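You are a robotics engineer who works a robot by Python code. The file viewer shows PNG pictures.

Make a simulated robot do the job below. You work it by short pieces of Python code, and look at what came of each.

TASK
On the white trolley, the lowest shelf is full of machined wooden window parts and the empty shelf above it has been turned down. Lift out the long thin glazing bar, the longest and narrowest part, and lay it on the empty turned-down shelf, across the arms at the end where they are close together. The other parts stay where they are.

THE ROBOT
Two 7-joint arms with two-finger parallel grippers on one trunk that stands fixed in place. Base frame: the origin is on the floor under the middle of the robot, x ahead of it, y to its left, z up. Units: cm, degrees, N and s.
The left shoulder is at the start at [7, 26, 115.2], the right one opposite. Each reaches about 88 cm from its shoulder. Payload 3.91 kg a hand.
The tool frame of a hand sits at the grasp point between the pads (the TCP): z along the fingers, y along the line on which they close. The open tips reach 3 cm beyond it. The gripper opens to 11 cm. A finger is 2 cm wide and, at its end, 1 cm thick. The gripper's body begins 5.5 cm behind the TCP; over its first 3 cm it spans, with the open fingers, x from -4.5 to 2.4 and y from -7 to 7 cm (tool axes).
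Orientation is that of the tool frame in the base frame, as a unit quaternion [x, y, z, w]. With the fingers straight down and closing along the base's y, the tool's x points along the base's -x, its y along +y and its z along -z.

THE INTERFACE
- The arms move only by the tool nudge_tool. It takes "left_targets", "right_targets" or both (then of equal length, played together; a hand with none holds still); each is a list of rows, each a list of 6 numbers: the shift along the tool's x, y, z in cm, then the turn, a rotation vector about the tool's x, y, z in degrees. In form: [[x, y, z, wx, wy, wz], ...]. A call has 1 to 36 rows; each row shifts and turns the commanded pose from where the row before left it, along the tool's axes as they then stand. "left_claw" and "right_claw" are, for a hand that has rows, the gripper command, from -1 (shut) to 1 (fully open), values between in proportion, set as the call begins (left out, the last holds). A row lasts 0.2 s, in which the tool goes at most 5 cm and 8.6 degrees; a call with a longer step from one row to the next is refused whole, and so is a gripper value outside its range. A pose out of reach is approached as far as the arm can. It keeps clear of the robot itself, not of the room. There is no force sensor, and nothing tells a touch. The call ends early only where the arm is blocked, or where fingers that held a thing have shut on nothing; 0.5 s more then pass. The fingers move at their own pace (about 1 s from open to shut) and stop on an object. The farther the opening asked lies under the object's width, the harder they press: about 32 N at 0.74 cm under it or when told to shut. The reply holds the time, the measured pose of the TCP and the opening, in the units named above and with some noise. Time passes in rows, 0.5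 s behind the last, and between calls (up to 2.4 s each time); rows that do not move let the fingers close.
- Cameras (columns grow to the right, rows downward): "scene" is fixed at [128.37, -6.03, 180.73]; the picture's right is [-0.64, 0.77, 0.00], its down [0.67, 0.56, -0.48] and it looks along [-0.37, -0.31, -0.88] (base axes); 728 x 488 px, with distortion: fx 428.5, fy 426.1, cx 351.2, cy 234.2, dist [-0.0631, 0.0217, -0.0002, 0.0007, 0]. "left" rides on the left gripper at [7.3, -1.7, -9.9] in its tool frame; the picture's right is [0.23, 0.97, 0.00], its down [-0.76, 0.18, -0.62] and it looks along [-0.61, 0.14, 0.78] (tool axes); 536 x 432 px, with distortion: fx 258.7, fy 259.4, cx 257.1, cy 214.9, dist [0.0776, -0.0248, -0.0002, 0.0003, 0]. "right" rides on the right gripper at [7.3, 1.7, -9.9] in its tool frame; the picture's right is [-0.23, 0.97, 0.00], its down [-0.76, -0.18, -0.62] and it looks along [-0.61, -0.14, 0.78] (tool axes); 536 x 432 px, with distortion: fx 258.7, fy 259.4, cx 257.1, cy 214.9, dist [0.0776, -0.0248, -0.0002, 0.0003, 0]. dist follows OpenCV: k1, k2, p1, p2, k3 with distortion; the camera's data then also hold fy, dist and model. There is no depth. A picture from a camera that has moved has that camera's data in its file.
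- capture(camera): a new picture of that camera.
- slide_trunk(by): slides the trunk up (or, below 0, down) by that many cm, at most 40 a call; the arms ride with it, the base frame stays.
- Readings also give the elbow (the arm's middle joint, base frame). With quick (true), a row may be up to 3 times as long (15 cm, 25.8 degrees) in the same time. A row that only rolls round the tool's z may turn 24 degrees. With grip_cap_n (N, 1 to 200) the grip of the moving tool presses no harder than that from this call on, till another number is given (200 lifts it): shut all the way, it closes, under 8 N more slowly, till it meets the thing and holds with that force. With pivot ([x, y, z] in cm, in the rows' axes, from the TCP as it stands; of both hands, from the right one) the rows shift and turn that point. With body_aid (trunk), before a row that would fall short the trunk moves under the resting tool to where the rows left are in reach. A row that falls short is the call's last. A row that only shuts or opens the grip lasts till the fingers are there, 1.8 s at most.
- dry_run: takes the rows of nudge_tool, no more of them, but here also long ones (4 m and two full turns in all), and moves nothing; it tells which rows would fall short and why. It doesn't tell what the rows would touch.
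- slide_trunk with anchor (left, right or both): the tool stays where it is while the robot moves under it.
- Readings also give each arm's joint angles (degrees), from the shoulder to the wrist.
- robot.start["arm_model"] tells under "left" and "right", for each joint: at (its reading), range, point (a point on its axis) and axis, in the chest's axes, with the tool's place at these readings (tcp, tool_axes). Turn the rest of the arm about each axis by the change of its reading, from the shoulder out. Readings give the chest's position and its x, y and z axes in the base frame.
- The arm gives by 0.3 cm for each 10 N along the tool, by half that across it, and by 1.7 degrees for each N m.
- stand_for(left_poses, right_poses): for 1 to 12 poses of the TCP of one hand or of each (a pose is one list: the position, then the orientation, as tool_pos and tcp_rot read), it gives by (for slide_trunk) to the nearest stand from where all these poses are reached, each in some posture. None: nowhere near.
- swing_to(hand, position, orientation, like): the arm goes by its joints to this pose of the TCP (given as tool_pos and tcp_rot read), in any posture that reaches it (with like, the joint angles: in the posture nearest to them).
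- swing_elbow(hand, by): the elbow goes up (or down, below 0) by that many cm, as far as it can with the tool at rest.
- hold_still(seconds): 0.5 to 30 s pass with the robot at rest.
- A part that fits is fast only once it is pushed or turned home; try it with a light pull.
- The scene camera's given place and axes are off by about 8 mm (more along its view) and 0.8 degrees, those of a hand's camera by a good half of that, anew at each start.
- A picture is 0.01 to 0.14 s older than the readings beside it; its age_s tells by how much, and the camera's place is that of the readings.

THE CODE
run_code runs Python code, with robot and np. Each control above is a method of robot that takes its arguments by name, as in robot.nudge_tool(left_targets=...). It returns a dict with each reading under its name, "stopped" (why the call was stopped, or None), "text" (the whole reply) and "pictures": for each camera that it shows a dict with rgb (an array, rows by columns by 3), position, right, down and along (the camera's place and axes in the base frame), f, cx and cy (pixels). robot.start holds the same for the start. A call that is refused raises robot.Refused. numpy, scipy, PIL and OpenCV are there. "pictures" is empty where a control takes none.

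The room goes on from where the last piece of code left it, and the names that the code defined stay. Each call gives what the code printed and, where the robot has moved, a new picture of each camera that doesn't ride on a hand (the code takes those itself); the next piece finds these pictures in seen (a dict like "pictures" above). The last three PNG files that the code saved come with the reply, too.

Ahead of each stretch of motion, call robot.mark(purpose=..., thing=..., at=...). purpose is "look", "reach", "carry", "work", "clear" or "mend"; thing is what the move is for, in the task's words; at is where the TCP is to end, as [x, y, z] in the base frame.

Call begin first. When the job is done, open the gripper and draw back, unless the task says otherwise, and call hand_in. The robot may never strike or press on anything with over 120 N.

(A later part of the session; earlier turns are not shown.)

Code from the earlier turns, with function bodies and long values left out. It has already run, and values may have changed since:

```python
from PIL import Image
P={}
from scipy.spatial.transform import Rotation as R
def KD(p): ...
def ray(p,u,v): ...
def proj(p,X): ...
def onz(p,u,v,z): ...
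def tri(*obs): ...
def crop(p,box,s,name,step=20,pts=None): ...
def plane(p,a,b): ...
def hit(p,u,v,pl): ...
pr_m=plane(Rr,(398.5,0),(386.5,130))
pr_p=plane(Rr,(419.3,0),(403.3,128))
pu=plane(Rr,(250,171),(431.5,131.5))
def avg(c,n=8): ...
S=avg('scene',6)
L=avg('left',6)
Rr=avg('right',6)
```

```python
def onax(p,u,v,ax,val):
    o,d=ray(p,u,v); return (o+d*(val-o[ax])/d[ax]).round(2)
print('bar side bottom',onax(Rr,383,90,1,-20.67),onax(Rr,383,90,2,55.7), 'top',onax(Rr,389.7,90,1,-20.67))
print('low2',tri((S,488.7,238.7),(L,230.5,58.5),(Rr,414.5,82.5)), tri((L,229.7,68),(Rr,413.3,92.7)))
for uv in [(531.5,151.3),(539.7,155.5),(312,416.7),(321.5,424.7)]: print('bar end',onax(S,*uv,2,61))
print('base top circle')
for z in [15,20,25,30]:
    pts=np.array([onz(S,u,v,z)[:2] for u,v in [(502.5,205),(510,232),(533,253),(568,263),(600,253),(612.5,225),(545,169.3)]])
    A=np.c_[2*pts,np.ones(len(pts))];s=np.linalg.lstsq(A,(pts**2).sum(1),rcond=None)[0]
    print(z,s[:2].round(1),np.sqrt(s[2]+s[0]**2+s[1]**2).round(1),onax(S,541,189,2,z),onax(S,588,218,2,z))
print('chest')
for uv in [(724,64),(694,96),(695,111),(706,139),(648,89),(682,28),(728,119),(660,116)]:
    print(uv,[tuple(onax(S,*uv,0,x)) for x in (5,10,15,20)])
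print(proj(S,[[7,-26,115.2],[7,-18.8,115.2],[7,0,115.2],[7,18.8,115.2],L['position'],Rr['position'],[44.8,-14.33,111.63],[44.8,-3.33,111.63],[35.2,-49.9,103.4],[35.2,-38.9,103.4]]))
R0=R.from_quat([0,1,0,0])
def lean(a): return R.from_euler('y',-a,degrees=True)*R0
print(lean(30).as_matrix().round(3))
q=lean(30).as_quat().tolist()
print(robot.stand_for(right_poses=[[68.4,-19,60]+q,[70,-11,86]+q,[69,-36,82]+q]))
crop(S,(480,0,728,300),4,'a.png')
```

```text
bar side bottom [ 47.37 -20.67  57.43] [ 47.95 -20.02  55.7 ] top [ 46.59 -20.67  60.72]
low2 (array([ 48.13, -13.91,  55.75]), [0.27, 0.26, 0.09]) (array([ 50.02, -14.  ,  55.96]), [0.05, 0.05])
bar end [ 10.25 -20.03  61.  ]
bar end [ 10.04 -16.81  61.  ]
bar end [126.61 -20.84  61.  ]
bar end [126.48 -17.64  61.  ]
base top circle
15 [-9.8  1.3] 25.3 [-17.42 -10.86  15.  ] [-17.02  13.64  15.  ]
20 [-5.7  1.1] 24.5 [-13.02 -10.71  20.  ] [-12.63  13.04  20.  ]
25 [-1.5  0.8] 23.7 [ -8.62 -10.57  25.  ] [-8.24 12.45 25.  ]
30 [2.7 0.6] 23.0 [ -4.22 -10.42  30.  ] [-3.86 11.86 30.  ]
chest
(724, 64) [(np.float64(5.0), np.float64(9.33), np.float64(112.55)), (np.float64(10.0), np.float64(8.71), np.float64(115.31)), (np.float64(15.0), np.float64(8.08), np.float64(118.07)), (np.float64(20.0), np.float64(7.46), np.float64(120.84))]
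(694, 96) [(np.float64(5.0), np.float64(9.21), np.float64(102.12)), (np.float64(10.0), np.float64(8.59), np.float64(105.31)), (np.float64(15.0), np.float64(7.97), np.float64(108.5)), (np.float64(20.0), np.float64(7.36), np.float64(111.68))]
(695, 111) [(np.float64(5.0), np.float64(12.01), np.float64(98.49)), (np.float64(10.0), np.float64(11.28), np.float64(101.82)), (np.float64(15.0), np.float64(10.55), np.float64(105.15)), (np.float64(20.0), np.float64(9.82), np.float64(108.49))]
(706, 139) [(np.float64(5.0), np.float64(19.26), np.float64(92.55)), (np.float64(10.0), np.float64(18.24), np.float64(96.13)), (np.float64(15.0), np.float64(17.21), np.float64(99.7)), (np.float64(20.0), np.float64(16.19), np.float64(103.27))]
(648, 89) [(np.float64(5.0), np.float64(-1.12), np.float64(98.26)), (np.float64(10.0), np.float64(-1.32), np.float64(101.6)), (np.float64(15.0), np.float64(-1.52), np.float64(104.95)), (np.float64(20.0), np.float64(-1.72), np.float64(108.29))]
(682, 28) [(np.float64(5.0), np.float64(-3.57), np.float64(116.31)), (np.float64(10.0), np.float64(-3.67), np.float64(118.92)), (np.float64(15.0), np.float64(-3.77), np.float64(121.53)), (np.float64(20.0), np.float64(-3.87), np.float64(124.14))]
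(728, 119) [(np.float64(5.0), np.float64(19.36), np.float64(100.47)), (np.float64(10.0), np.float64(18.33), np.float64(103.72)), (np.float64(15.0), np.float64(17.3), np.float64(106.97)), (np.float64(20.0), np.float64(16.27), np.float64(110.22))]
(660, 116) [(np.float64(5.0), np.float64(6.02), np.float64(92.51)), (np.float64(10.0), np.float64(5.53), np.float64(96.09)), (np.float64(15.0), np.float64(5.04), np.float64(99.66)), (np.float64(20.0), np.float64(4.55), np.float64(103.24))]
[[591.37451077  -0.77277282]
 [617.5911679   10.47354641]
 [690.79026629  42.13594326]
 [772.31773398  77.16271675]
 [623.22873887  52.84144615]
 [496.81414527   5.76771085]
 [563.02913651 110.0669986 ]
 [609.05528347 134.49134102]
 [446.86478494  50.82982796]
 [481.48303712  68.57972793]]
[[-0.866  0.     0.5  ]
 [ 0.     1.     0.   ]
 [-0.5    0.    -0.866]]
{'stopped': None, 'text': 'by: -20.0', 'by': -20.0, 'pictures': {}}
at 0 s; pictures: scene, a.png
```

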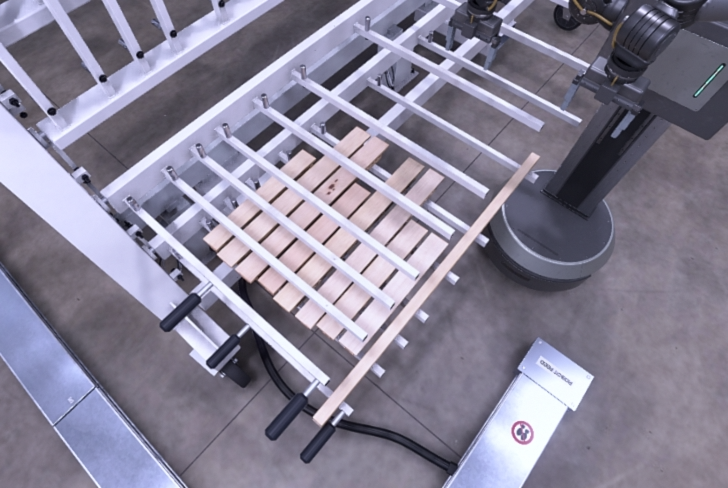

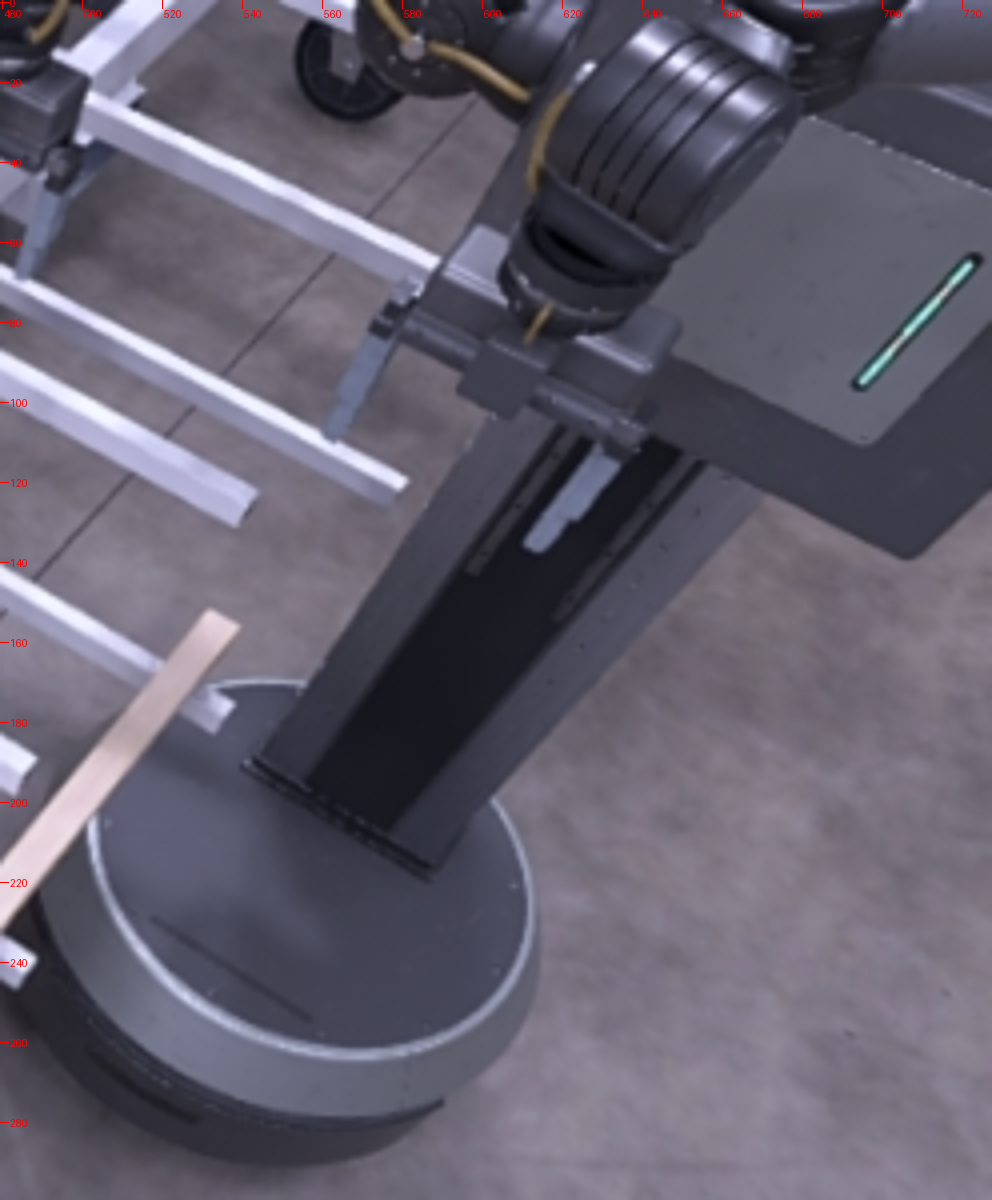

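```python
from scipy.optimize import least_squares
AM=robot.start['arm_model']
def fk(h,q,cz=115.2):
    m=AM[h];Rm=np.eye(3);t=np.zeros(3);pts=[];axs=[]
    for i in range(7):
        p=np.array(m['point'][i]);a=np.array(m['axis'][i]);a=a/np.linalg.norm(a)
        pts.append(Rm@p+t);axs.append(Rm@a)
        Ri=R.from_rotvec(a*np.radians(q[i]-m['at'][i])).as_matrix()
        t=t+Rm@(p-Ri@p);Rm=Rm@Ri
    off=np.array([0.08,-0.06,cz])
    return Rm@np.array(m['tcp'])+t+off,Rm@np.array(m['tool_axes']).T,np.array(pts)+off,np.array(axs)
def ik(h,pos,rot,cz,q0,j5=None):
    lo,hi=np.array(AM[h]['range']).T
    def f(q):
        p,M,pts,_=fk(h,q,cz)
        e=np.r_[p-pos,30*(R.from_matrix(M)*rot.inv()).as_rotvec(),1e-3*(q-q0)]
        return e if j5 is None else np.r_[e,0.1*(q[4]-j5)]
    s=least_squares(f,np.clip(q0,lo+.1,hi-.1),bounds=(lo,hi));return s.x,np.linalg.norm(s.fun[:6])
np.set_printoptions(suppress=True,precision=2,linewidth=160)
rng=np.random.default_rng(0)
lo,hi=np.array(AM['right']['range']).T
for cz in [115.2,108,103,95]:
    sols=[]
    for k in range(25):
        q,e=ik('right',np.array([68.4,-19,60]),lean(30),cz,rng.uniform(lo,hi),0)
        if e<0.5 and not any(np.abs(q-s).max()<15 for s in sols):
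            sols.append(q);print(cz,q.round(0),round(e,2),fk('right',q,cz)[2][3:6].round(1).tolist())
def rows_to(p0,r0,p1,r1):
    return [list(r0.inv().apply(np.array(p1)-p0))+list((r0.inv()*r1).as_rotvec(degrees=True))]
p0=np.array(robot.start['right_tool_pos']);r0=R.from_quat(robot.start['right_tcp_rot'])
W=[(p0,r0),(np.array([54,-15,88.]),lean(30)),(np.array([65,-19,66.]),lean(30)),(np.array([68.4,-19,60.]),lean(30))]
rows=sum([rows_to(*W[i],*W[i+1]) for i in range(3)],[])
print(robot.dry_run(right_targets=[[float(x) for x in r] for r in rows]))
```

```text
115.2 [  72.    4. -147.   48.  -18.   -9.  155.] 0.5 [[42.3, -27.0, 101.2], [55.9, -20.0, 83.5], [58.8, -19.4, 76.3]]
115.2 [  72.  -18.  147.   49.    9.   -5. -145.] 0.26 [[41.0, -15.8, 101.6], [55.4, -18.4, 83.3], [58.8, -18.8, 76.3]]
115.2 [ 32.  -0. -15.  50.  -0. -51.  15.] 0.0 [[29.4, -24.9, 84.6], [51.4, -20.6, 77.7], [58.9, -19.0, 76.5]]
108 [ 30.   0. -14.  66.  -0. -66.  14.] 0.0 [[28.4, -25.4, 76.6], [51.4, -20.7, 75.7], [58.9, -19.0, 76.5]]
103 [ 30.  -0. -13.  74.   0. -75.  13.] 0.0 [[28.8, -25.3, 71.9], [51.6, -20.6, 74.6], [58.9, -19.0, 76.5]]
95 [ 34.  -1. -11.  84.  -0. -88.  11.] 0.0 [[30.5, -25.0, 65.2], [52.1, -20.5, 72.9], [58.9, -19.0, 76.5]]
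{'stopped': None, 'text': 'right hand would fall short: row 1, 2, 3 (row 1: joint 2, 7 at its end (1 is at the shoulder); short by 21.1 cm and 16.0 degrees; another posture of the arm reaches the last pose; with body_aid the robot looks for a place from which the rows are in reach)', 'right hand would fall short': 'row 1, 2, 3 (row 1: joint 2, 7 at its end (1 is at the shoulder); short by 21.1 cm and 16.0 degrees; another posture of the arm reaches the last pose; with body_aid the robot looks for a place from which the rows are in reach)', 'pictures': {}}
at 0 s; pictures: scene
```

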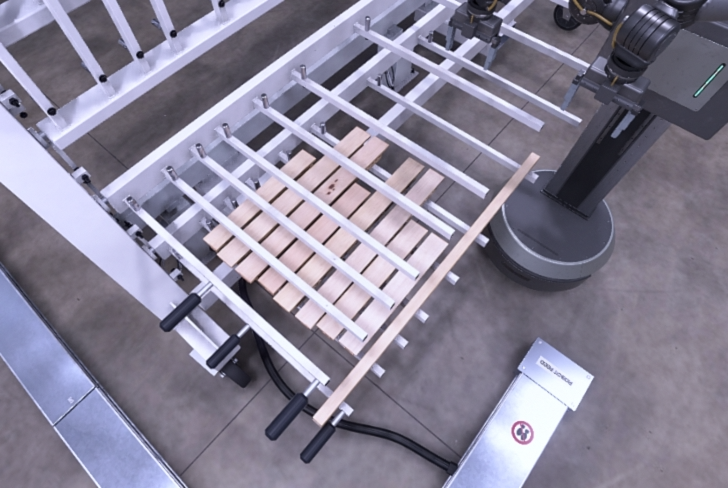

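```python
UX=[-22.5,14,48.1,66,82.6,93.2,104.1,118]
BOX=[(np.array([x,-95,75.6]),np.array([x+2.1,-21,78.1])) for x in UX]
def dbox(Pn): return np.min([np.linalg.norm(np.maximum(np.maximum(a-Pn,Pn-b),0),axis=1) for a,b in BOX],0)
g=np.array([[x,y,z] for x in (-2.7,0,2.7) for y in np.linspace(-6.7,6.7,9) for z in (-5.5,-8,-11)]+[[-4.6,y,z] for y in (-2,0,2) for z in (-5.5,-8,-10)]+[[x,y,z] for x in (5,9.4) for y in(-.6,1.7,4) for z in (-8,-10,-13)])
def clear(h,q,cz):
    p,M,pts,_=fk(h,q,cz);s=np.linspace(0,1,14)[:,None];out=[]
    for a,b,r in [(pts[1],pts[3],5.5),(pts[3],pts[4],4.7),(pts[4],pts[5],4.5),(pts[5],p-11*M[:,2],4.2)]:
        out.append(dbox(a+(b-a)*s).min()-r)
    out.append(dbox(p+g@M.T).min());return np.array(out)
def ik3(h,pos,rot,cz,q0,j3):
    lo,hi=np.array(AM[h]['range']).T;idx=[0,1,3,4,5,6];q0=np.array(q0,float)
    def full(x): q=q0.copy();q[idx]=x;q[2]=j3;return q
    def f(x):
        p,M,_,_=fk(h,full(x),cz);return np.r_[p-pos,30*(R.from_matrix(M)*rot.inv()).as_rotvec()]
    s=least_squares(f,np.clip(q0,lo+.1,hi-.1)[idx],bounds=(lo[idx],hi[idx]));return full(s.x),np.linalg.norm(s.fun)
G=np.array([68.4,-19,60])
for a in (27,30):
  for cz in (115.2,110,105):
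    for j3 in (-140,-125,-110,-90,140,125,110):
        q,e=ik3('right',G,lean(a),cz,[72,10,0,55,-18,-9,150] if j3<0 else [72,-18,0,55,9,-5,-145],j3)
        if e<.3: print(a,cz,q.round(0),fk('right',q,cz)[2][3].round(0),clear('right',q,cz).round(1))
```

```text
27 115.2 [  71.    4. -140.   45.  -24.   -6.  149.] [ 42. -27. 101.] [17.8  4.4  2.   1.1  4.6]
27 115.2 [  68.    8. -125.   43.  -29.  -11.  136.] [ 41. -29.  99.] [16.6  4.6  2.   1.1  4.6]
27 115.2 [  64.   10. -110.   42.  -32.  -16.  123.] [ 40. -30.  98.] [15.4  4.5  2.   1.1  4.6]
27 115.2 [ 58.  12. -90.  41. -34. -25. 106.] [ 39. -31.  95.] [13.9  3.8  2.   1.1  4.6]
27 115.2 [  71.  -19.  140.   46.   16.   -1. -139.] [ 41. -16. 101.] [19.2  4.   2.1  1.1  4.6]
27 115.2 [  68.  -22.  125.   45.   22.   -4. -127.] [ 40. -14. 100.] [18.6  4.3  2.1  1.1  4.6]
27 115.2 [  63.  -23.  110.   43.   27.   -8. -115.] [ 39. -14.  98.] [17.7  4.6  1.9  1.   4.7]
27 110 [  80.    8. -140.   58.  -27.   -9.  153.] [ 44. -29. 101.] [17.6  4.8  2.   1.1  4.6]
27 110 [  75.   12. -125.   57.  -33.  -14.  141.] [ 43. -31.  99.] [15.7  5.   2.   1.1  4.6]
27 110 [  70.   15. -110.   55.  -38.  -20.  129.] [ 42. -33.  96.] [13.8  4.9  2.   1.1  4.6]
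27 110 [ 63.  17. -90.  54. -42. -29. 114.] [ 40. -34.  93.] [11.4  3.9  2.   1.1  4.6]
27 110 [  80.  -23.  140.   59.   19.   -6. -140.] [ 42. -13. 101.] [19.7  4.5  2.1  1.1  4.6]
27 105 [  87.   10. -140.   67.  -30.  -10.  156.] [ 45. -30. 101.] [17.2  4.9  2.   1.1  4.6]
27 105 [  82.   14. -125.   66.  -38.  -16.  145.] [ 44. -33.  98.] [14.8  5.2  2.   1.1  4.6]
27 105 [  76.   18. -110.   64.  -44.  -22.  135.] [ 43. -35.  95.] [12.3  5.   2.   1.1  4.6]
27 105 [ 68.  20. -90.  63. -50. -31. 121.] [ 41. -36.  91.] [9.3 3.8 2.  1.1 4.6]
30 115.2 [  71.    5. -140.   47.  -22.  -10.  149.] [ 42. -28. 101.] [17.8  3.5  2.9  1.9  4.6]
30 115.2 [  67.    9. -125.   46.  -26.  -15.  136.] [ 41. -29.  99.] [16.6  3.6  2.9  1.9  4.6]
30 115.2 [  63.   12. -110.   46.  -29.  -20.  123.] [ 40. -31.  97.] [15.2  3.5  2.9  1.9  4.6]
30 115.2 [ 57.  14. -90.  45. -31. -28. 105.] [ 38. -32.  95.] [13.7  2.7  2.9  1.9  4.6]
30 115.2 [  71.  -20.  140.   49.   13.   -6. -139.] [ 41. -15. 101.] [19.4  3.2  2.9  1.9  4.6]
30 115.2 [  67.  -23.  125.   48.   19.   -8. -127.] [ 39. -14. 100.] [18.9  3.4  2.9  1.9  4.6]
30 110 [  79.    8. -140.   60.  -25.  -14.  153.] [ 44. -30. 101.] [17.6  3.9  2.9  1.9  4.6]
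30 110 [  75.   13. -125.   59.  -31.  -19.  141.] [ 43. -32.  99.] [15.6  4.1  2.9  1.9  4.6]
30 110 [  70.   16. -110.   58.  -35.  -24.  129.] [ 42. -34.  96.] [13.6  3.9  2.9  1.9  4.6]
30 110 [ 62.  18. -90.  58. -38. -32. 113.] [ 39. -35.  92.] [11.2  2.8  2.9  1.9  4.6]
30 105 [  87.   10. -140.   69.  -29.  -15.  156.] [ 44. -31. 100.] [17.1  4.1  2.9  1.9  4.6]
30 105 [  81.   15. -125.   68.  -36.  -20.  145.] [ 44. -34.  98.] [14.6  4.3  2.9  1.9  4.6]
30 105 [  75.   19. -110.   67.  -41.  -26.  134.] [ 42. -35.  95.] [12.1  4.1  2.9  1.9  4.6]
30 105 [ 67.  21. -90.  66. -46. -34. 120.] [ 40. -37.  91.] [9.1 2.9 2.9 1.9 4.6]
at 0 s; pictures: none, as the robot has not moved
```

```python
from scipy.interpolate import PchipInterpolator
from scipy.spatial.transform import Slerp
def path(W,n,ease=True):
    ps=np.array([w[0] for w in W],float);rs=R.concatenate([w[1] for w in W])
    d=np.r_[0,np.cumsum([max(np.linalg.norm(ps[i+1]-ps[i]),0.58*np.degrees((rs[i].inv()*rs[i+1]).magnitude()),1e-3) for i in range(len(W)-1)])]
    t=np.linspace(0,1,n+1);s=(0.25*t+0.75*(1-np.cos(np.pi*t))/2) if ease else t
    s=np.clip(s*d[-1],0,d[-1]);return PchipInterpolator(d,ps)(s),Slerp(d,rs)(s)
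def mkrows(W,n,ease=True):
    pp,rr=path(W,n,ease)
    return [[float(x) for x in rows_to(pp[i],rr[i],pp[i+1],rr[i+1])[0]] for i in range(n)]
pl=np.array(robot.start['left_tool_pos']);rl=R.from_quat(robot.start['left_tcp_rot'])
for tgt,yaw in [([42,20,114.6],-25),([42,20,114.6],0),([42,16,114.6],-15)]:
    print(tgt,yaw,robot.dry_run(left_targets=mkrows([(pl,rl),(tgt,R.from_euler('z',yaw,degrees=True)*R0)],10))['text'])
qs=np.array(robot.start['right_joint angles'])
for A in ([56,-14,90],[58,-12,88],[54,-16,92]):
    q,e=ik3('right',np.array(A),lean(32),115.2,[90,15,0,90,-30,-9,150],-122)
    print(A,q.round(0),e)
    for s in np.linspace(0,1,7):
        p,M,pts,_=fk('right',qs+(q-qs)*s);print('  ',p.round(0),pts[3].round(0),clear('right',qs+(q-qs)*s,115.2).round(0))
```

```text
[42, 20, 114.6] -25 left hand would fall short: row 6, 7, 8, 9, 10 (row 6: joint 3, 7 at its end (1 is at the shoulder); short by 1.5 cm and 1.0 degrees; another posture of the arm reaches the last pose; with body_aid the robot looks for a place from which the rows are in reach)
[42, 20, 114.6] 0 left hand would fall short: row 9, 10 (row 9: joint 3, 7 at its end (1 is at the shoulder); short by 0.9 cm and 0.0 degrees; the last pose is in reach with the trunk moved by -5.0 cm; with body_aid the robot looks for a place from which the rows are in reach)
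[42, 16, 114.6] -15 left hand would fall short: row 8, 9, 10 (row 8: joint 3, 7 at its end (1 is at the shoulder); short by 2.5 cm and 2.0 degrees; another posture of the arm reaches the last pose; with body_aid the robot looks for a place from which the rows are in reach)
[56, -14, 90] [ 107.   21. -122.  112.  -55.  -25.  172.] 3.6015226053139067
   [ 35. -44. 106.] [ 14. -55. 139.] [32. 52. 45. 37. 35.]
   [ 35. -49. 100.] [  7. -61. 129.] [32. 44. 39. 32. 29.]
   [ 38. -45.  92.] [  9. -64. 117.] [32. 34. 30. 23. 20.]
   [ 44. -35.  87.] [ 17. -62. 109.] [25. 26. 22. 15. 11.]
   [ 48. -24.  85.] [ 29. -56. 108.] [26. 25. 19. 12.  8.]
   [ 52. -16.  86.] [ 38. -48. 114.] [31. 27. 20. 13.  9.]
   [ 58. -15.  89.] [ 42. -37. 124.] [32. 31. 23. 17. 14.]
[58, -12, 88] [ 104.   17. -122.  105.  -55.  -25.  172.] 2.883623160513127
   [ 35. -44. 106.] [ 14. -55. 139.] [32. 52. 45. 37. 35.]
   [ 36. -49. 100.] [  8. -62. 129.] [32. 44. 39. 31. 29.]
   [ 39. -45.  91.] [ 10. -64. 116.] [32. 33. 29. 22. 19.]
   [ 45. -35.  85.] [ 18. -62. 108.] [24. 25. 20. 13.  9.]
   [ 49. -23.  83.] [ 30. -55. 106.] [26. 23. 17. 10.  6.]
   [ 53. -15.  83.] [ 40. -45. 112.] [30. 25. 18. 11.  7.]
   [ 60. -13.  87.] [ 43. -34. 123.] [32. 29. 22. 16. 13.]
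[54, -16, 92] [ 110.   26. -122.  118.  -56.  -24.  172.] 4.177407741063705
   [ 35. -44. 106.] [ 14. -55. 139.] [32. 52. 45. 37. 35.]
   [ 35. -49. 101.] [  7. -61. 129.] [32. 45. 39. 32. 29.]
   [ 38. -45.  93.] [  8. -64. 118.] [32. 35. 31. 24. 21.]
   [ 43. -36.  88.] [ 16. -62. 110.] [26. 27. 23. 17. 13.]
   [ 47. -25.  87.] [ 27. -57. 109.] [27. 27. 21. 14. 10.]
   [ 51. -18.  88.] [ 37. -50. 115.] [32. 29. 22. 15. 11.]
   [ 56. -18.  91.] [ 41. -40. 126.] [32. 33. 25. 19. 16.]
at 0 s; pictures: scene
```

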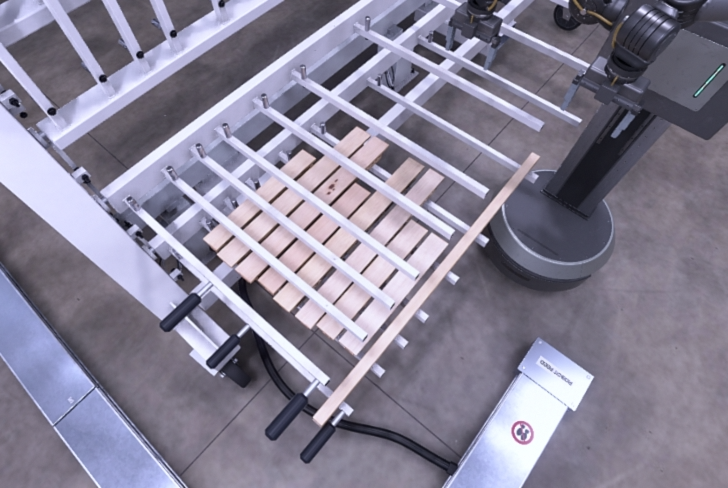

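```python
for A in ([56,-17,86],[60,-16,88],[62,-14,86],[58,-17,77],[64.5,-19,66],[69,-11,63],[69,-11,75],[69,-12,86],[68.4,-40,82.5]):
    for j3 in (-135,-115,-95,-75):
        q,e=ik3('right',np.array(A),lean(32),115.2,[80,15,0,80,-30,-9,150],j3)
        print(A,q.round(0),round(e,1),fk('right',q)[2][3].round(0),clear('right',q,115.2).round(1))
for tgt,yaw in [([42,20,114.6],15),([42,20,118],0),([44,18,118],0),([45,15,114.6],0),([42,22,116],25)]:
    print(tgt,yaw,robot.dry_run(left_targets=mkrows([(pl,rl),(tgt,R.from_euler('z',yaw,degrees=True)*R0)],10))['text'])
```

```text
[56, -17, 86] [ 109.   20. -135.  113.  -43.  -29.  172.] 2.7 [ 42. -37. 125.] [32.3 26.6 19.2 12.8  9.9]
[56, -17, 86] [  98.   25. -115.  112.  -62.  -33.  172.] 1.4 [ 42. -40. 119.] [32.1 26.9 19.5 13.1 10.4]
[56, -17, 86] [ 85.  27. -95. 112. -80. -38. 172.] 0.5 [ 42. -41. 112.] [29.1 27.1 19.8 13.3 10.9]
[56, -17, 86] [ 71.  31. -75. 109. -84. -44. 158.] 3.1 [ 39. -43. 105.] [22.7 23.5 18.4 12.1  9.2]
[60, -16, 88] [ 111.   16. -135.  106.  -43.  -22.  172.] 1.8 [ 42. -35. 126.] [32.3 28.9 21.6 15.8 11.9]
[60, -16, 88] [ 101.   21. -115.  106.  -63.  -28.  172.] 0.0 [ 43. -37. 121.] [32.3 29.3 22.  16.1 12.5]
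[60, -16, 88] [ 89.  25. -95. 104. -78. -34. 167.] 0.0 [ 43. -39. 114.] [30.8 29.2 22.  16.1 12.5]
[60, -16, 88] [ 75.  27. -75. 101. -84. -41. 154.] 2.2 [ 41. -41. 107.] [24.3 25.1 20.9 15.2 11.3]
[62, -14, 86] [ 108.   12. -135.   99.  -42.  -20.  172.] 1.4 [ 43. -32. 124.] [32.3 27.2 20.2 15.1 11. ]
[62, -14, 86] [  98.   18. -115.   98.  -60.  -27.  168.] 0.0 [ 44. -35. 119.] [32.1 27.6 20.6 15.3 11.6]
[62, -14, 86] [ 86.  21. -95.  96. -74. -35. 161.] 0.0 [ 43. -37. 112.] [29.1 27.4 20.6 15.3 11.6]
[62, -14, 86] [ 74.  22. -75.  94. -84. -44. 153.] 0.9 [ 42. -37. 106.] [23.  23.8 20.1 15.  11.1]
[58, -17, 77] [  96.   16. -135.  103.  -42.  -35.  172.] 0.1 [ 44. -34. 117.] [31.9 18.3 11.   5.1  3.4]
[58, -17, 77] [  85.   23. -115.  101.  -55.  -40.  163.] 0.0 [ 43. -39. 111.] [27.9 18.  11.   5.2  3.4]
[58, -17, 77] [ 74.  27. -95. 100. -66. -46. 155.] 0.0 [ 41. -41. 105.] [22.5 17.6 11.   5.2  3.4]
[58, -17, 77] [ 62.  27. -75.  99. -77. -53. 147.] 0.0 [ 38. -41.  99.] [17.8 16.9 11.   5.2  3.4]
[64.5, -19, 66] [  80.   14. -135.   74.  -27.  -27.  152.] 0.0 [ 43. -33. 107.] [23.5  7.2  1.7  1.9  1.9]
[64.5, -19, 66] [  72.   20. -115.   73.  -34.  -33.  137.] 0.0 [ 41. -37. 103.] [20.   7.   1.7  1.9  1.9]
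[64.5, -19, 66] [ 62.  24. -95.  73. -38. -39. 121.] 0.0 [ 39. -39.  98.] [16.8  6.2  1.7  1.9  1.9]
[64.5, -19, 66] [ 52.  24. -75.  72. -39. -47. 105.] 0.0 [ 36. -39.  94.] [14.6  5.   1.7  1.9  1.9]
[69, -11, 63] [  72.   -2. -135.   46.  -29.  -14.  151.] 0.0 [ 42. -23. 102.] [18.8  8.8  7.8  6.6  3.8]
[69, -11, 63] [  67.    3. -115.   45.  -33.  -22.  133.] 0.0 [ 42. -25.  99.] [16.7  7.9  7.8  6.6  3.8]
[69, -11, 63] [ 61.   6. -95.  45. -34. -32. 115.] 0.0 [ 40. -27.  96.] [14.5  6.3  7.3  6.6  3.8]
[69, -11, 63] [ 53.   7. -75.  46. -30. -41.  95.] 0.0 [ 38. -28.  93.] [12.7  4.   5.4  6.6  3.8]
[69, -11, 75] [  90.    3. -135.   70.  -37.  -16.  162.] 0.0 [ 45. -26. 113.] [29.6 18.7 13.4  7.9  3.7]
[69, -11, 75] [  82.    9. -115.   67.  -46.  -25.  148.] 0.0 [ 44. -29. 109.] [25.5 18.5 13.4  7.9  3.7]
[69, -11, 75] [ 74.  12. -95.  66. -53. -35. 134.] 0.0 [ 43. -31. 104.] [21.2 17.4 13.4  7.9  3.7]
[69, -11, 75] [ 64.  13. -75.  65. -55. -47. 119.] 0.0 [ 41. -32. 100.] [17.1 15.3 13.4  7.9  3.7]
[69, -12, 86] [ 105.    5. -135.   81.  -42.  -11.  168.] 0.0 [ 44. -27. 123.] [32.3 28.2 22.1 15.4 11.6]
[69, -12, 86] [  96.   12. -115.   79.  -55.  -19.  156.] 0.0 [ 45. -31. 118.] [32.  28.5 22.1 15.4 11.6]
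[69, -12, 86] [ 86.  15. -95.  76. -66. -30. 146.] 0.0 [ 44. -33. 112.] [29.  27.8 22.1 15.4 11.6]
[69, -12, 86] [ 76.  15. -75.  73. -75. -42. 137.] 0.0 [ 44. -33. 107.] [23.9 24.7 22.1 15.4 11.6]
[68.4, -40, 82.5] [ 100.   40. -135.   82.  -30.   -9.  133.] 0.0 [ 37. -49. 118.] [32.1 23.2 17.4 10.   8.1]
[68.4, -40, 82.5] [  91.   45. -115.   80.  -40.  -14.  124.] 0.0 [ 36. -51. 115.] [31.4 23.2 17.4 10.   8.1]
[68.4, -40, 82.5] [ 81.  47. -95.  79. -49. -19. 116.] 0.0 [ 35. -52. 111.] [29.6 23.1 17.4 10.   8.1]
[68.4, -40, 82.5] [ 71.  47. -75.  77. -56. -26. 108.] 0.0 [ 34. -52. 107.] [26.5 22.6 17.4 10.   8.1]
[42, 20, 114.6] 15 every row is in reach
[42, 20, 118] 0 left hand would fall short: row 9, 10 (row 9: joint 3, 7 at its end (1 is at the shoulder); short by 2.0 cm and 0.0 degrees; another posture of the arm reaches the last pose; with body_aid the robot looks for a place from which the rows are in reach)
[44, 18, 118] 0 left hand would fall short: row 9, 10 (row 9: joint 3, 7 at its end (1 is at the shoulder); short by 1.2 cm and 0.0 degrees; another posture of the arm reaches the last pose; with body_aid the robot looks for a place from which the rows are in reach)
[45, 15, 114.6] 0 every row is in reach
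[42, 22, 116] 25 every row is in reach
at 0 s; pictures: scene
```

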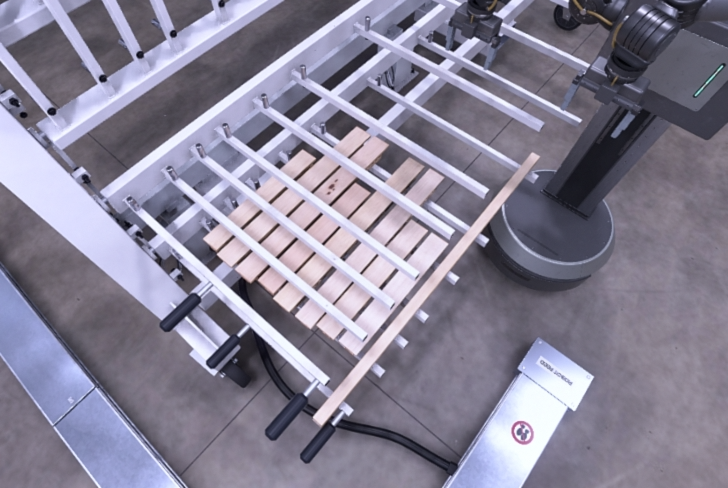

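```python
robot.mark(purpose='clear',thing='glazing bar',at=[45,15,114.6])
r=robot.nudge_tool(left_targets=mkrows([(pl,rl),([45,15,114.6],R0)],8))
print(r['text'])
L1=avg('left',4);crop(L1,(0,0,536,432),2,'a.png',40)
```

```text
t: 2.0
left_tool_pos: [44.98, 15.0, 114.55]
left_tcp_rot: [0.0, 1.0, -0.001, -0.001]
left_gripper_width: 11.03
left_joint angles: [157.7, 8.4, -144.4, 112.3, -30.5, 49.5, -172.5]
left_elbow: [23.61, 29.84, 149.35]
right_tool_pos: [35.22, -44.41, 106.36]
right_tcp_rot: [0.0, 1.0, 0.0, 0.0]
right_gripper_width: 11.0
right_joint angles: [-8.2, 129.6, 13.3, 130.1, -64.0, 30.4, 145.0]
right_elbow: [13.4, -54.88, 139.26]
left joints allow a turn about the tool's z of: [0.0, -350.0]
trunk travel left (down, up): [-66.2, 27.8]
chest position: [0.08, -0.02, 115.24]
chest axes: [[1.0, -0.0001, -0.0001], [0.0001, 1.0, -0.0001], [0.0001, 0.0001, 1.0]]
at 2 s; pictures: scene, a.png
```

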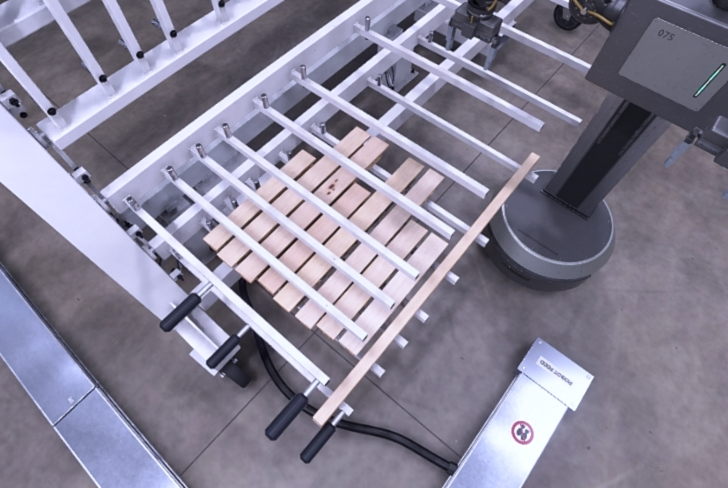

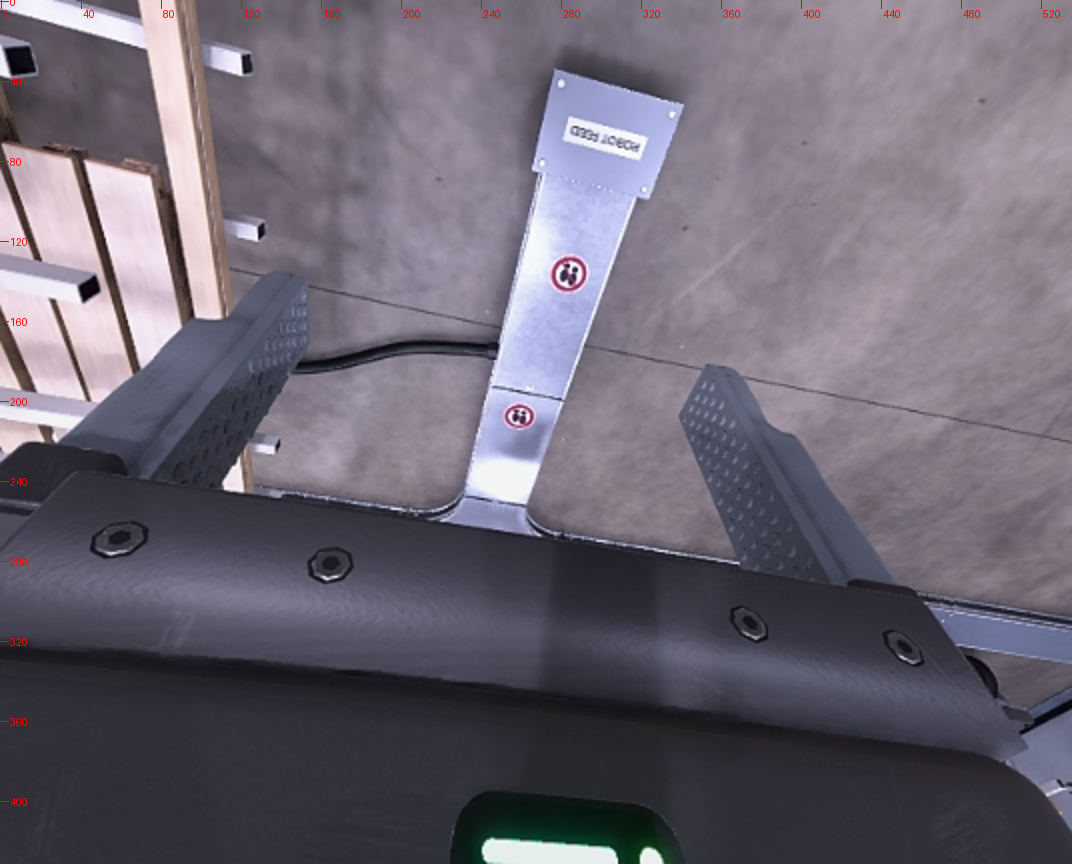

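```python
crop(L1,(0,0,160,170),7,'a.png',10)
RG=lean(32)
A=[63,-15,88]
robot.mark(purpose='reach',thing='glazing bar',at=[68.4,-19,60])
r=robot.swing_to(hand='right',position=A,orientation=RG.as_quat().tolist(),like=[98,19,-113,97,-60,-25,165])
print(r['text'])
R1=avg('right',4);crop(R1,(0,0,536,432),2,'b.png',40)
```

```text
t: 5.1
left_tool_pos: [44.98, 15.01, 114.55]
left_tcp_rot: [-0.001, 1.0, 0.0, 0.0]
left_gripper_width: 11.03
left_joint angles: [157.7, 8.3, -144.3, 112.2, -30.6, 49.6, -172.5]
left_elbow: [23.39, 29.7, 149.51]
right_tool_pos: [51.87, -28.97, 83.47]
right_tcp_rot: [0.179, 0.952, 0.233, 0.091]
right_gripper_width: 11.0
right_joint angles: [62.5, 56.5, -66.5, 108.3, -65.8, -8.0, 155.1]
right_elbow: [28.33, -55.93, 105.65]
trunk travel left (down, up): [-66.3, 27.7]
chest position: [0.07, -0.02, 115.19]
chest axes: [[1.0, 0.0005, 0.0], [-0.0005, 1.0, -0.0001], [0.0, 0.0001, 1.0]]
stopped (right hand): the arm was blocked; the commanded pose is now the measured one
at 5 s; pictures: scene, a.png, b.png
```

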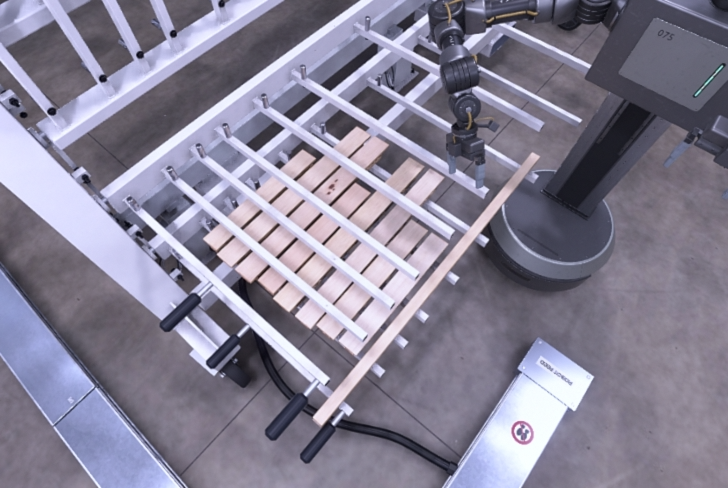

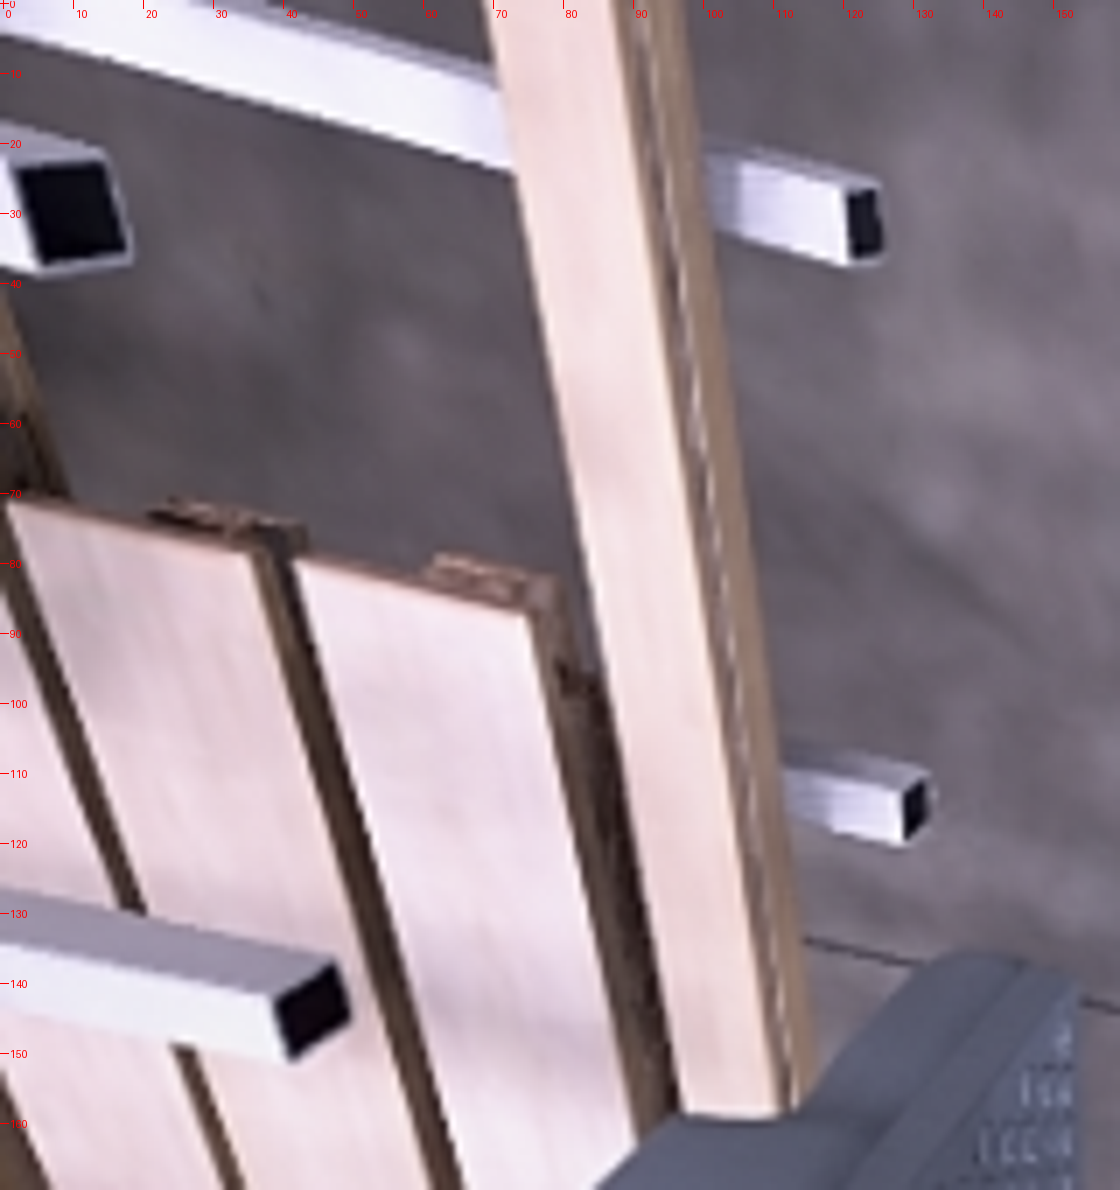

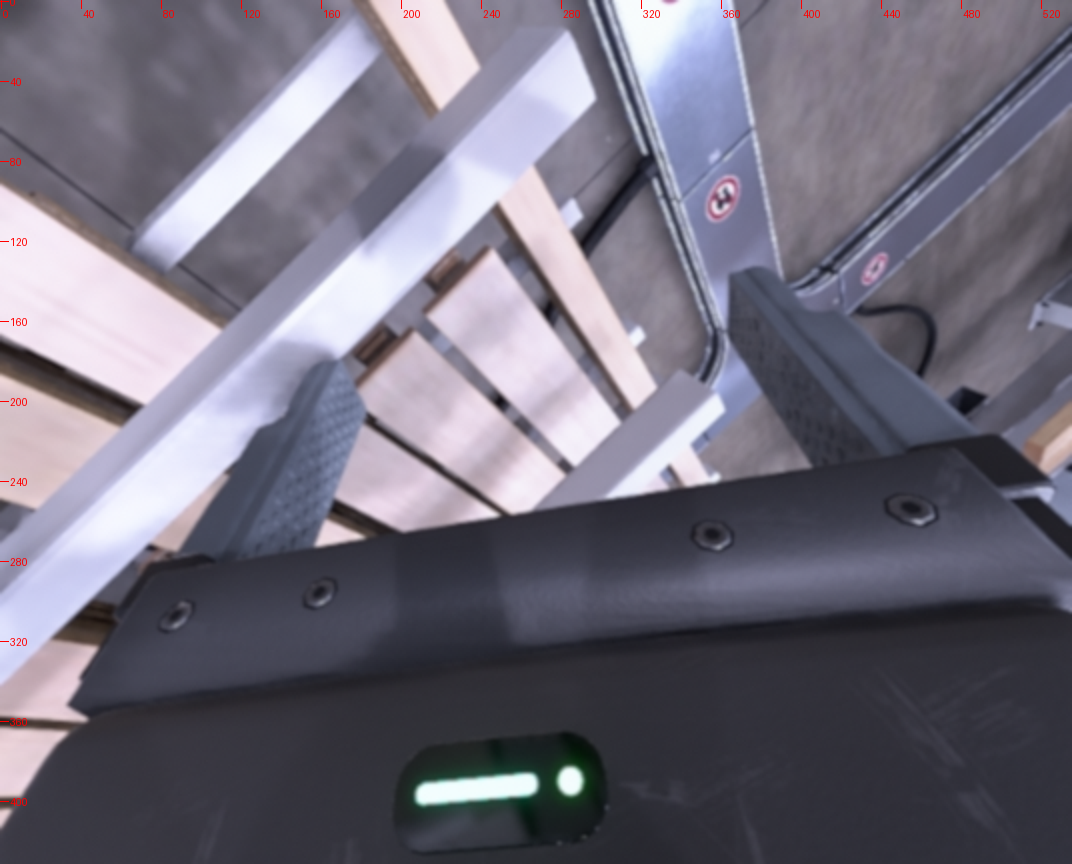

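```python
pr=np.array(r['right_tool_pos']);rr=R.from_quat(r['right_tcp_rot'])
tips=np.array([[x,y,3] for y in (-6.5,-5.5,5.5,6.5) for x in (-1,1)])
print(pr+rr.apply(tips)); print(fk('right',r['right_joint angles'])[0])
S1=avg('scene',6)
d=np.abs(S1['rgb']/S1['rgb'].mean()-S['rgb']/S['rgb'].mean()).mean(2)*600
Image.fromarray(np.clip(d,0,255).astype(np.uint8)).resize((1456,976)).save('a.png')
crop(S1,(400,40,560,230),6,'b.png',10)
```

```text
[[ 51.62 -33.5   77.84]
 [ 49.78 -32.73  77.66]
 [ 51.92 -32.67  78.32]
 [ 50.08 -31.91  78.14]
 [ 55.2  -23.57  83.55]
 [ 53.36 -22.8   83.37]
 [ 55.5  -22.74  84.03]
 [ 53.66 -21.98  83.85]]
[ 52.06 -29.02  83.5 ]
at 5 s; pictures: a.png, b.png
```

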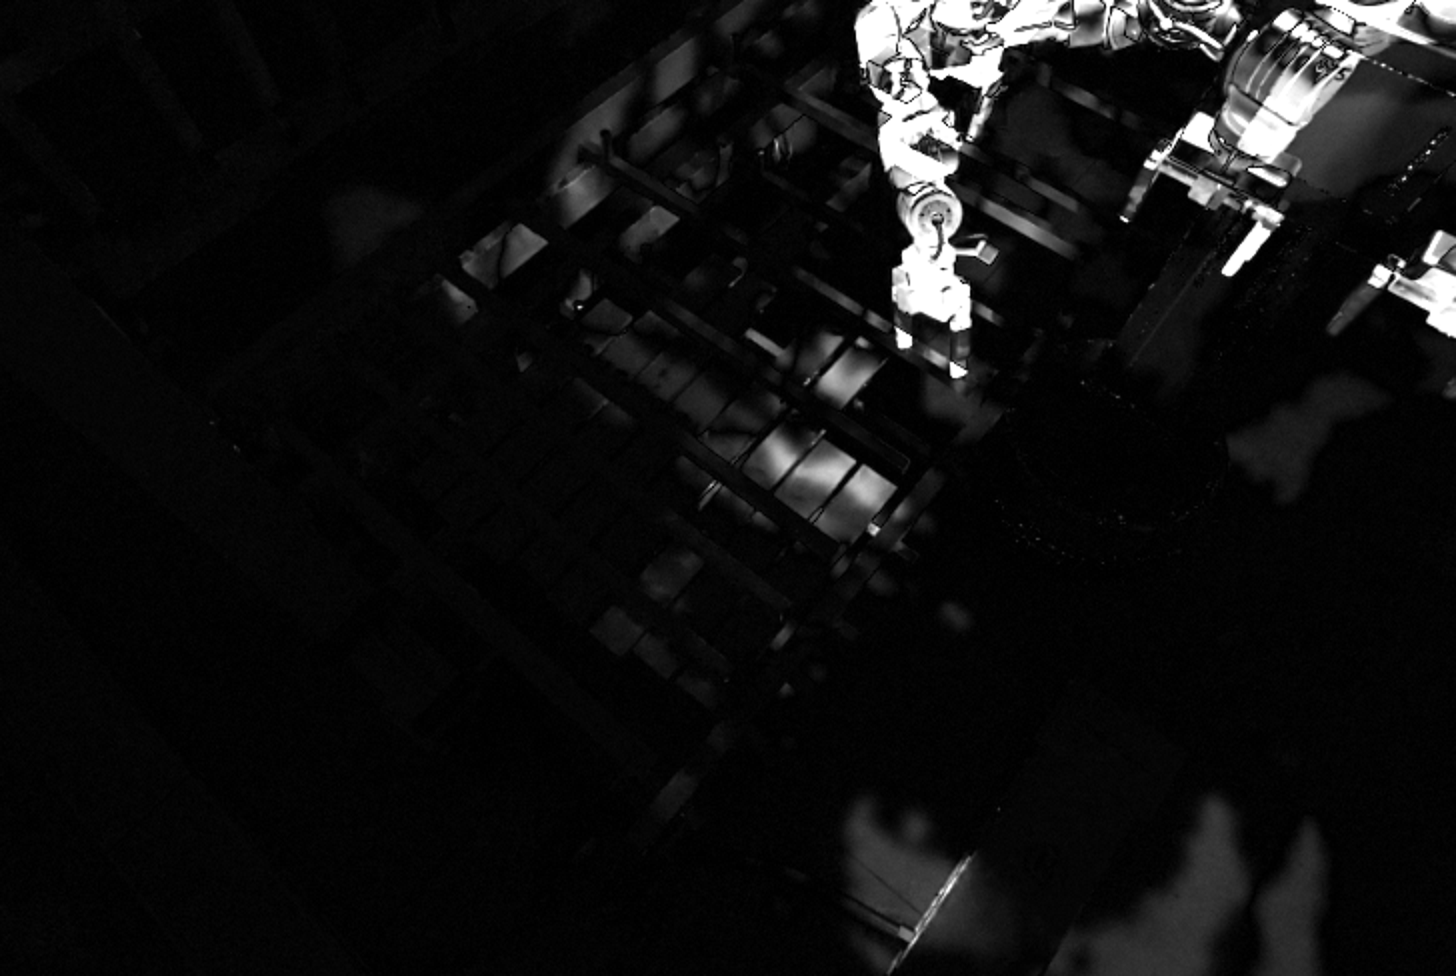

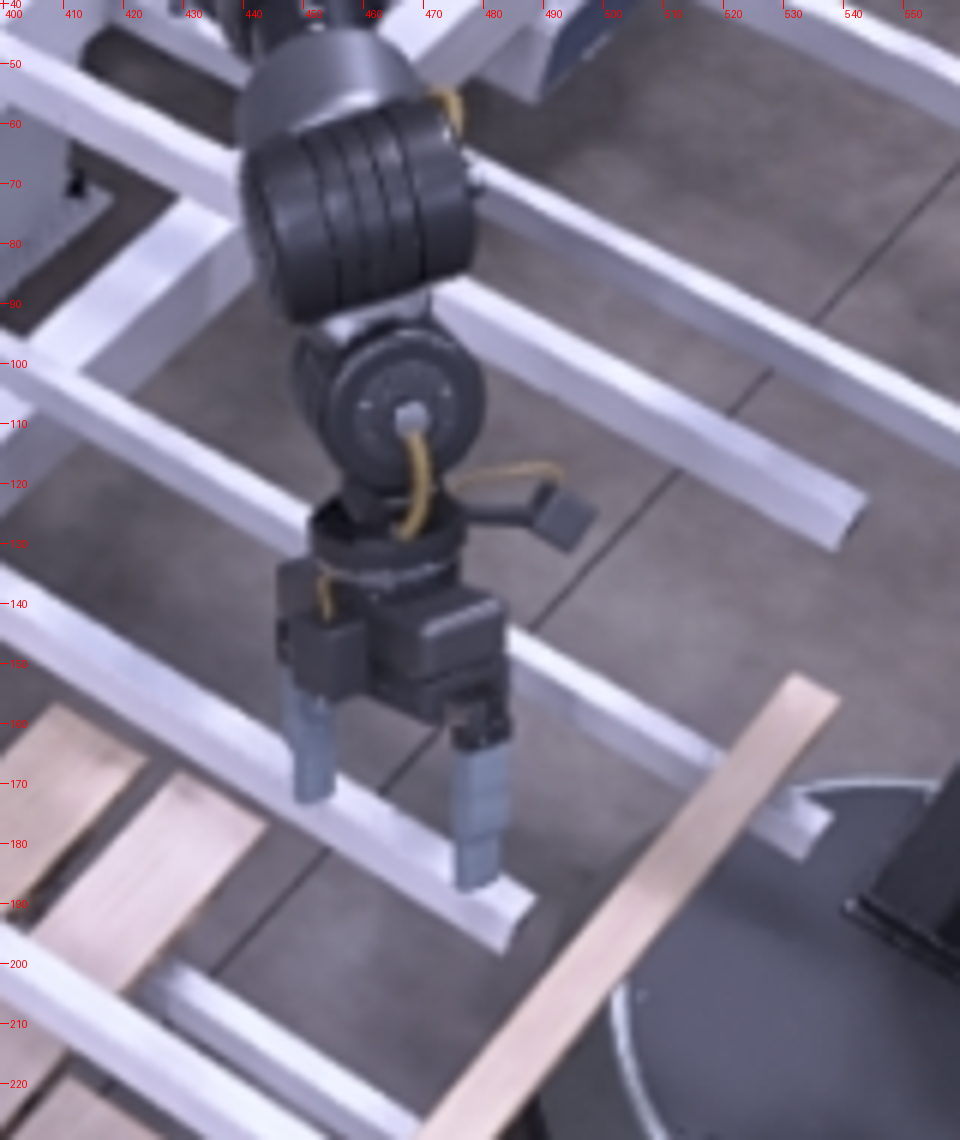

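```python
W=[(pr,rr),(pr+[1,0.8,3.5],Slerp([0,1],R.concatenate([rr,RG]))(0.12)),(np.array([61,-16,85.]),RG)]
pp,rs=path(W,10)
print([round(float((pp[i]+rs[i].apply(tips))[:,2].min()),1) for i in range(11)])
rows=mkrows(W,10)
t=robot.dry_run(right_targets=rows)['text'];print(t)
if t.startswith('every'):
    robot.mark(purpose='mend',thing='glazing bar',at=[61,-16,85])
    r=robot.nudge_tool(right_targets=rows,right_claw=-0.18);print(r['text'])
    cmd=(np.array([61,-16,85.]),RG)
    R2=avg('right',4);crop(R2,(0,0,536,432),2,'b.png',40)
```

```text
[77.7, 79.0, 81.0, 81.5, 81.8, 82.0, 82.2, 82.3, 82.2, 82.0, 81.9]
every row is in reach
t: 7.5
left_tool_pos: [45.01, 14.97, 114.55]
left_tcp_rot: [0.0, 1.0, 0.0, -0.001]
left_gripper_width: 11.03
left_joint angles: [157.7, 8.3, -144.3, 112.2, -30.6, 49.6, -172.5]
left_elbow: [23.39, 29.7, 149.51]
right_tool_pos: [61.28, -16.07, 85.11]
right_tcp_rot: [0.001, 0.96, 0.005, 0.278]
right_gripper_width: 4.46
right_joint angles: [82.3, 25.5, -91.1, 99.1, -74.9, -38.2, 158.9]
right_elbow: [42.18, -39.42, 110.25]
right joints allow a turn about the tool's z of: [10.0, -350.0]
trunk travel left (down, up): [-66.3, 27.7]
chest position: [0.1, -0.01, 115.21]
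chest axes: [[1.0, -0.0001, -0.0002], [0.0001, 1.0, -0.0002], [0.0002, 0.0002, 1.0]]
at 8 s; pictures: scene, b.png
```

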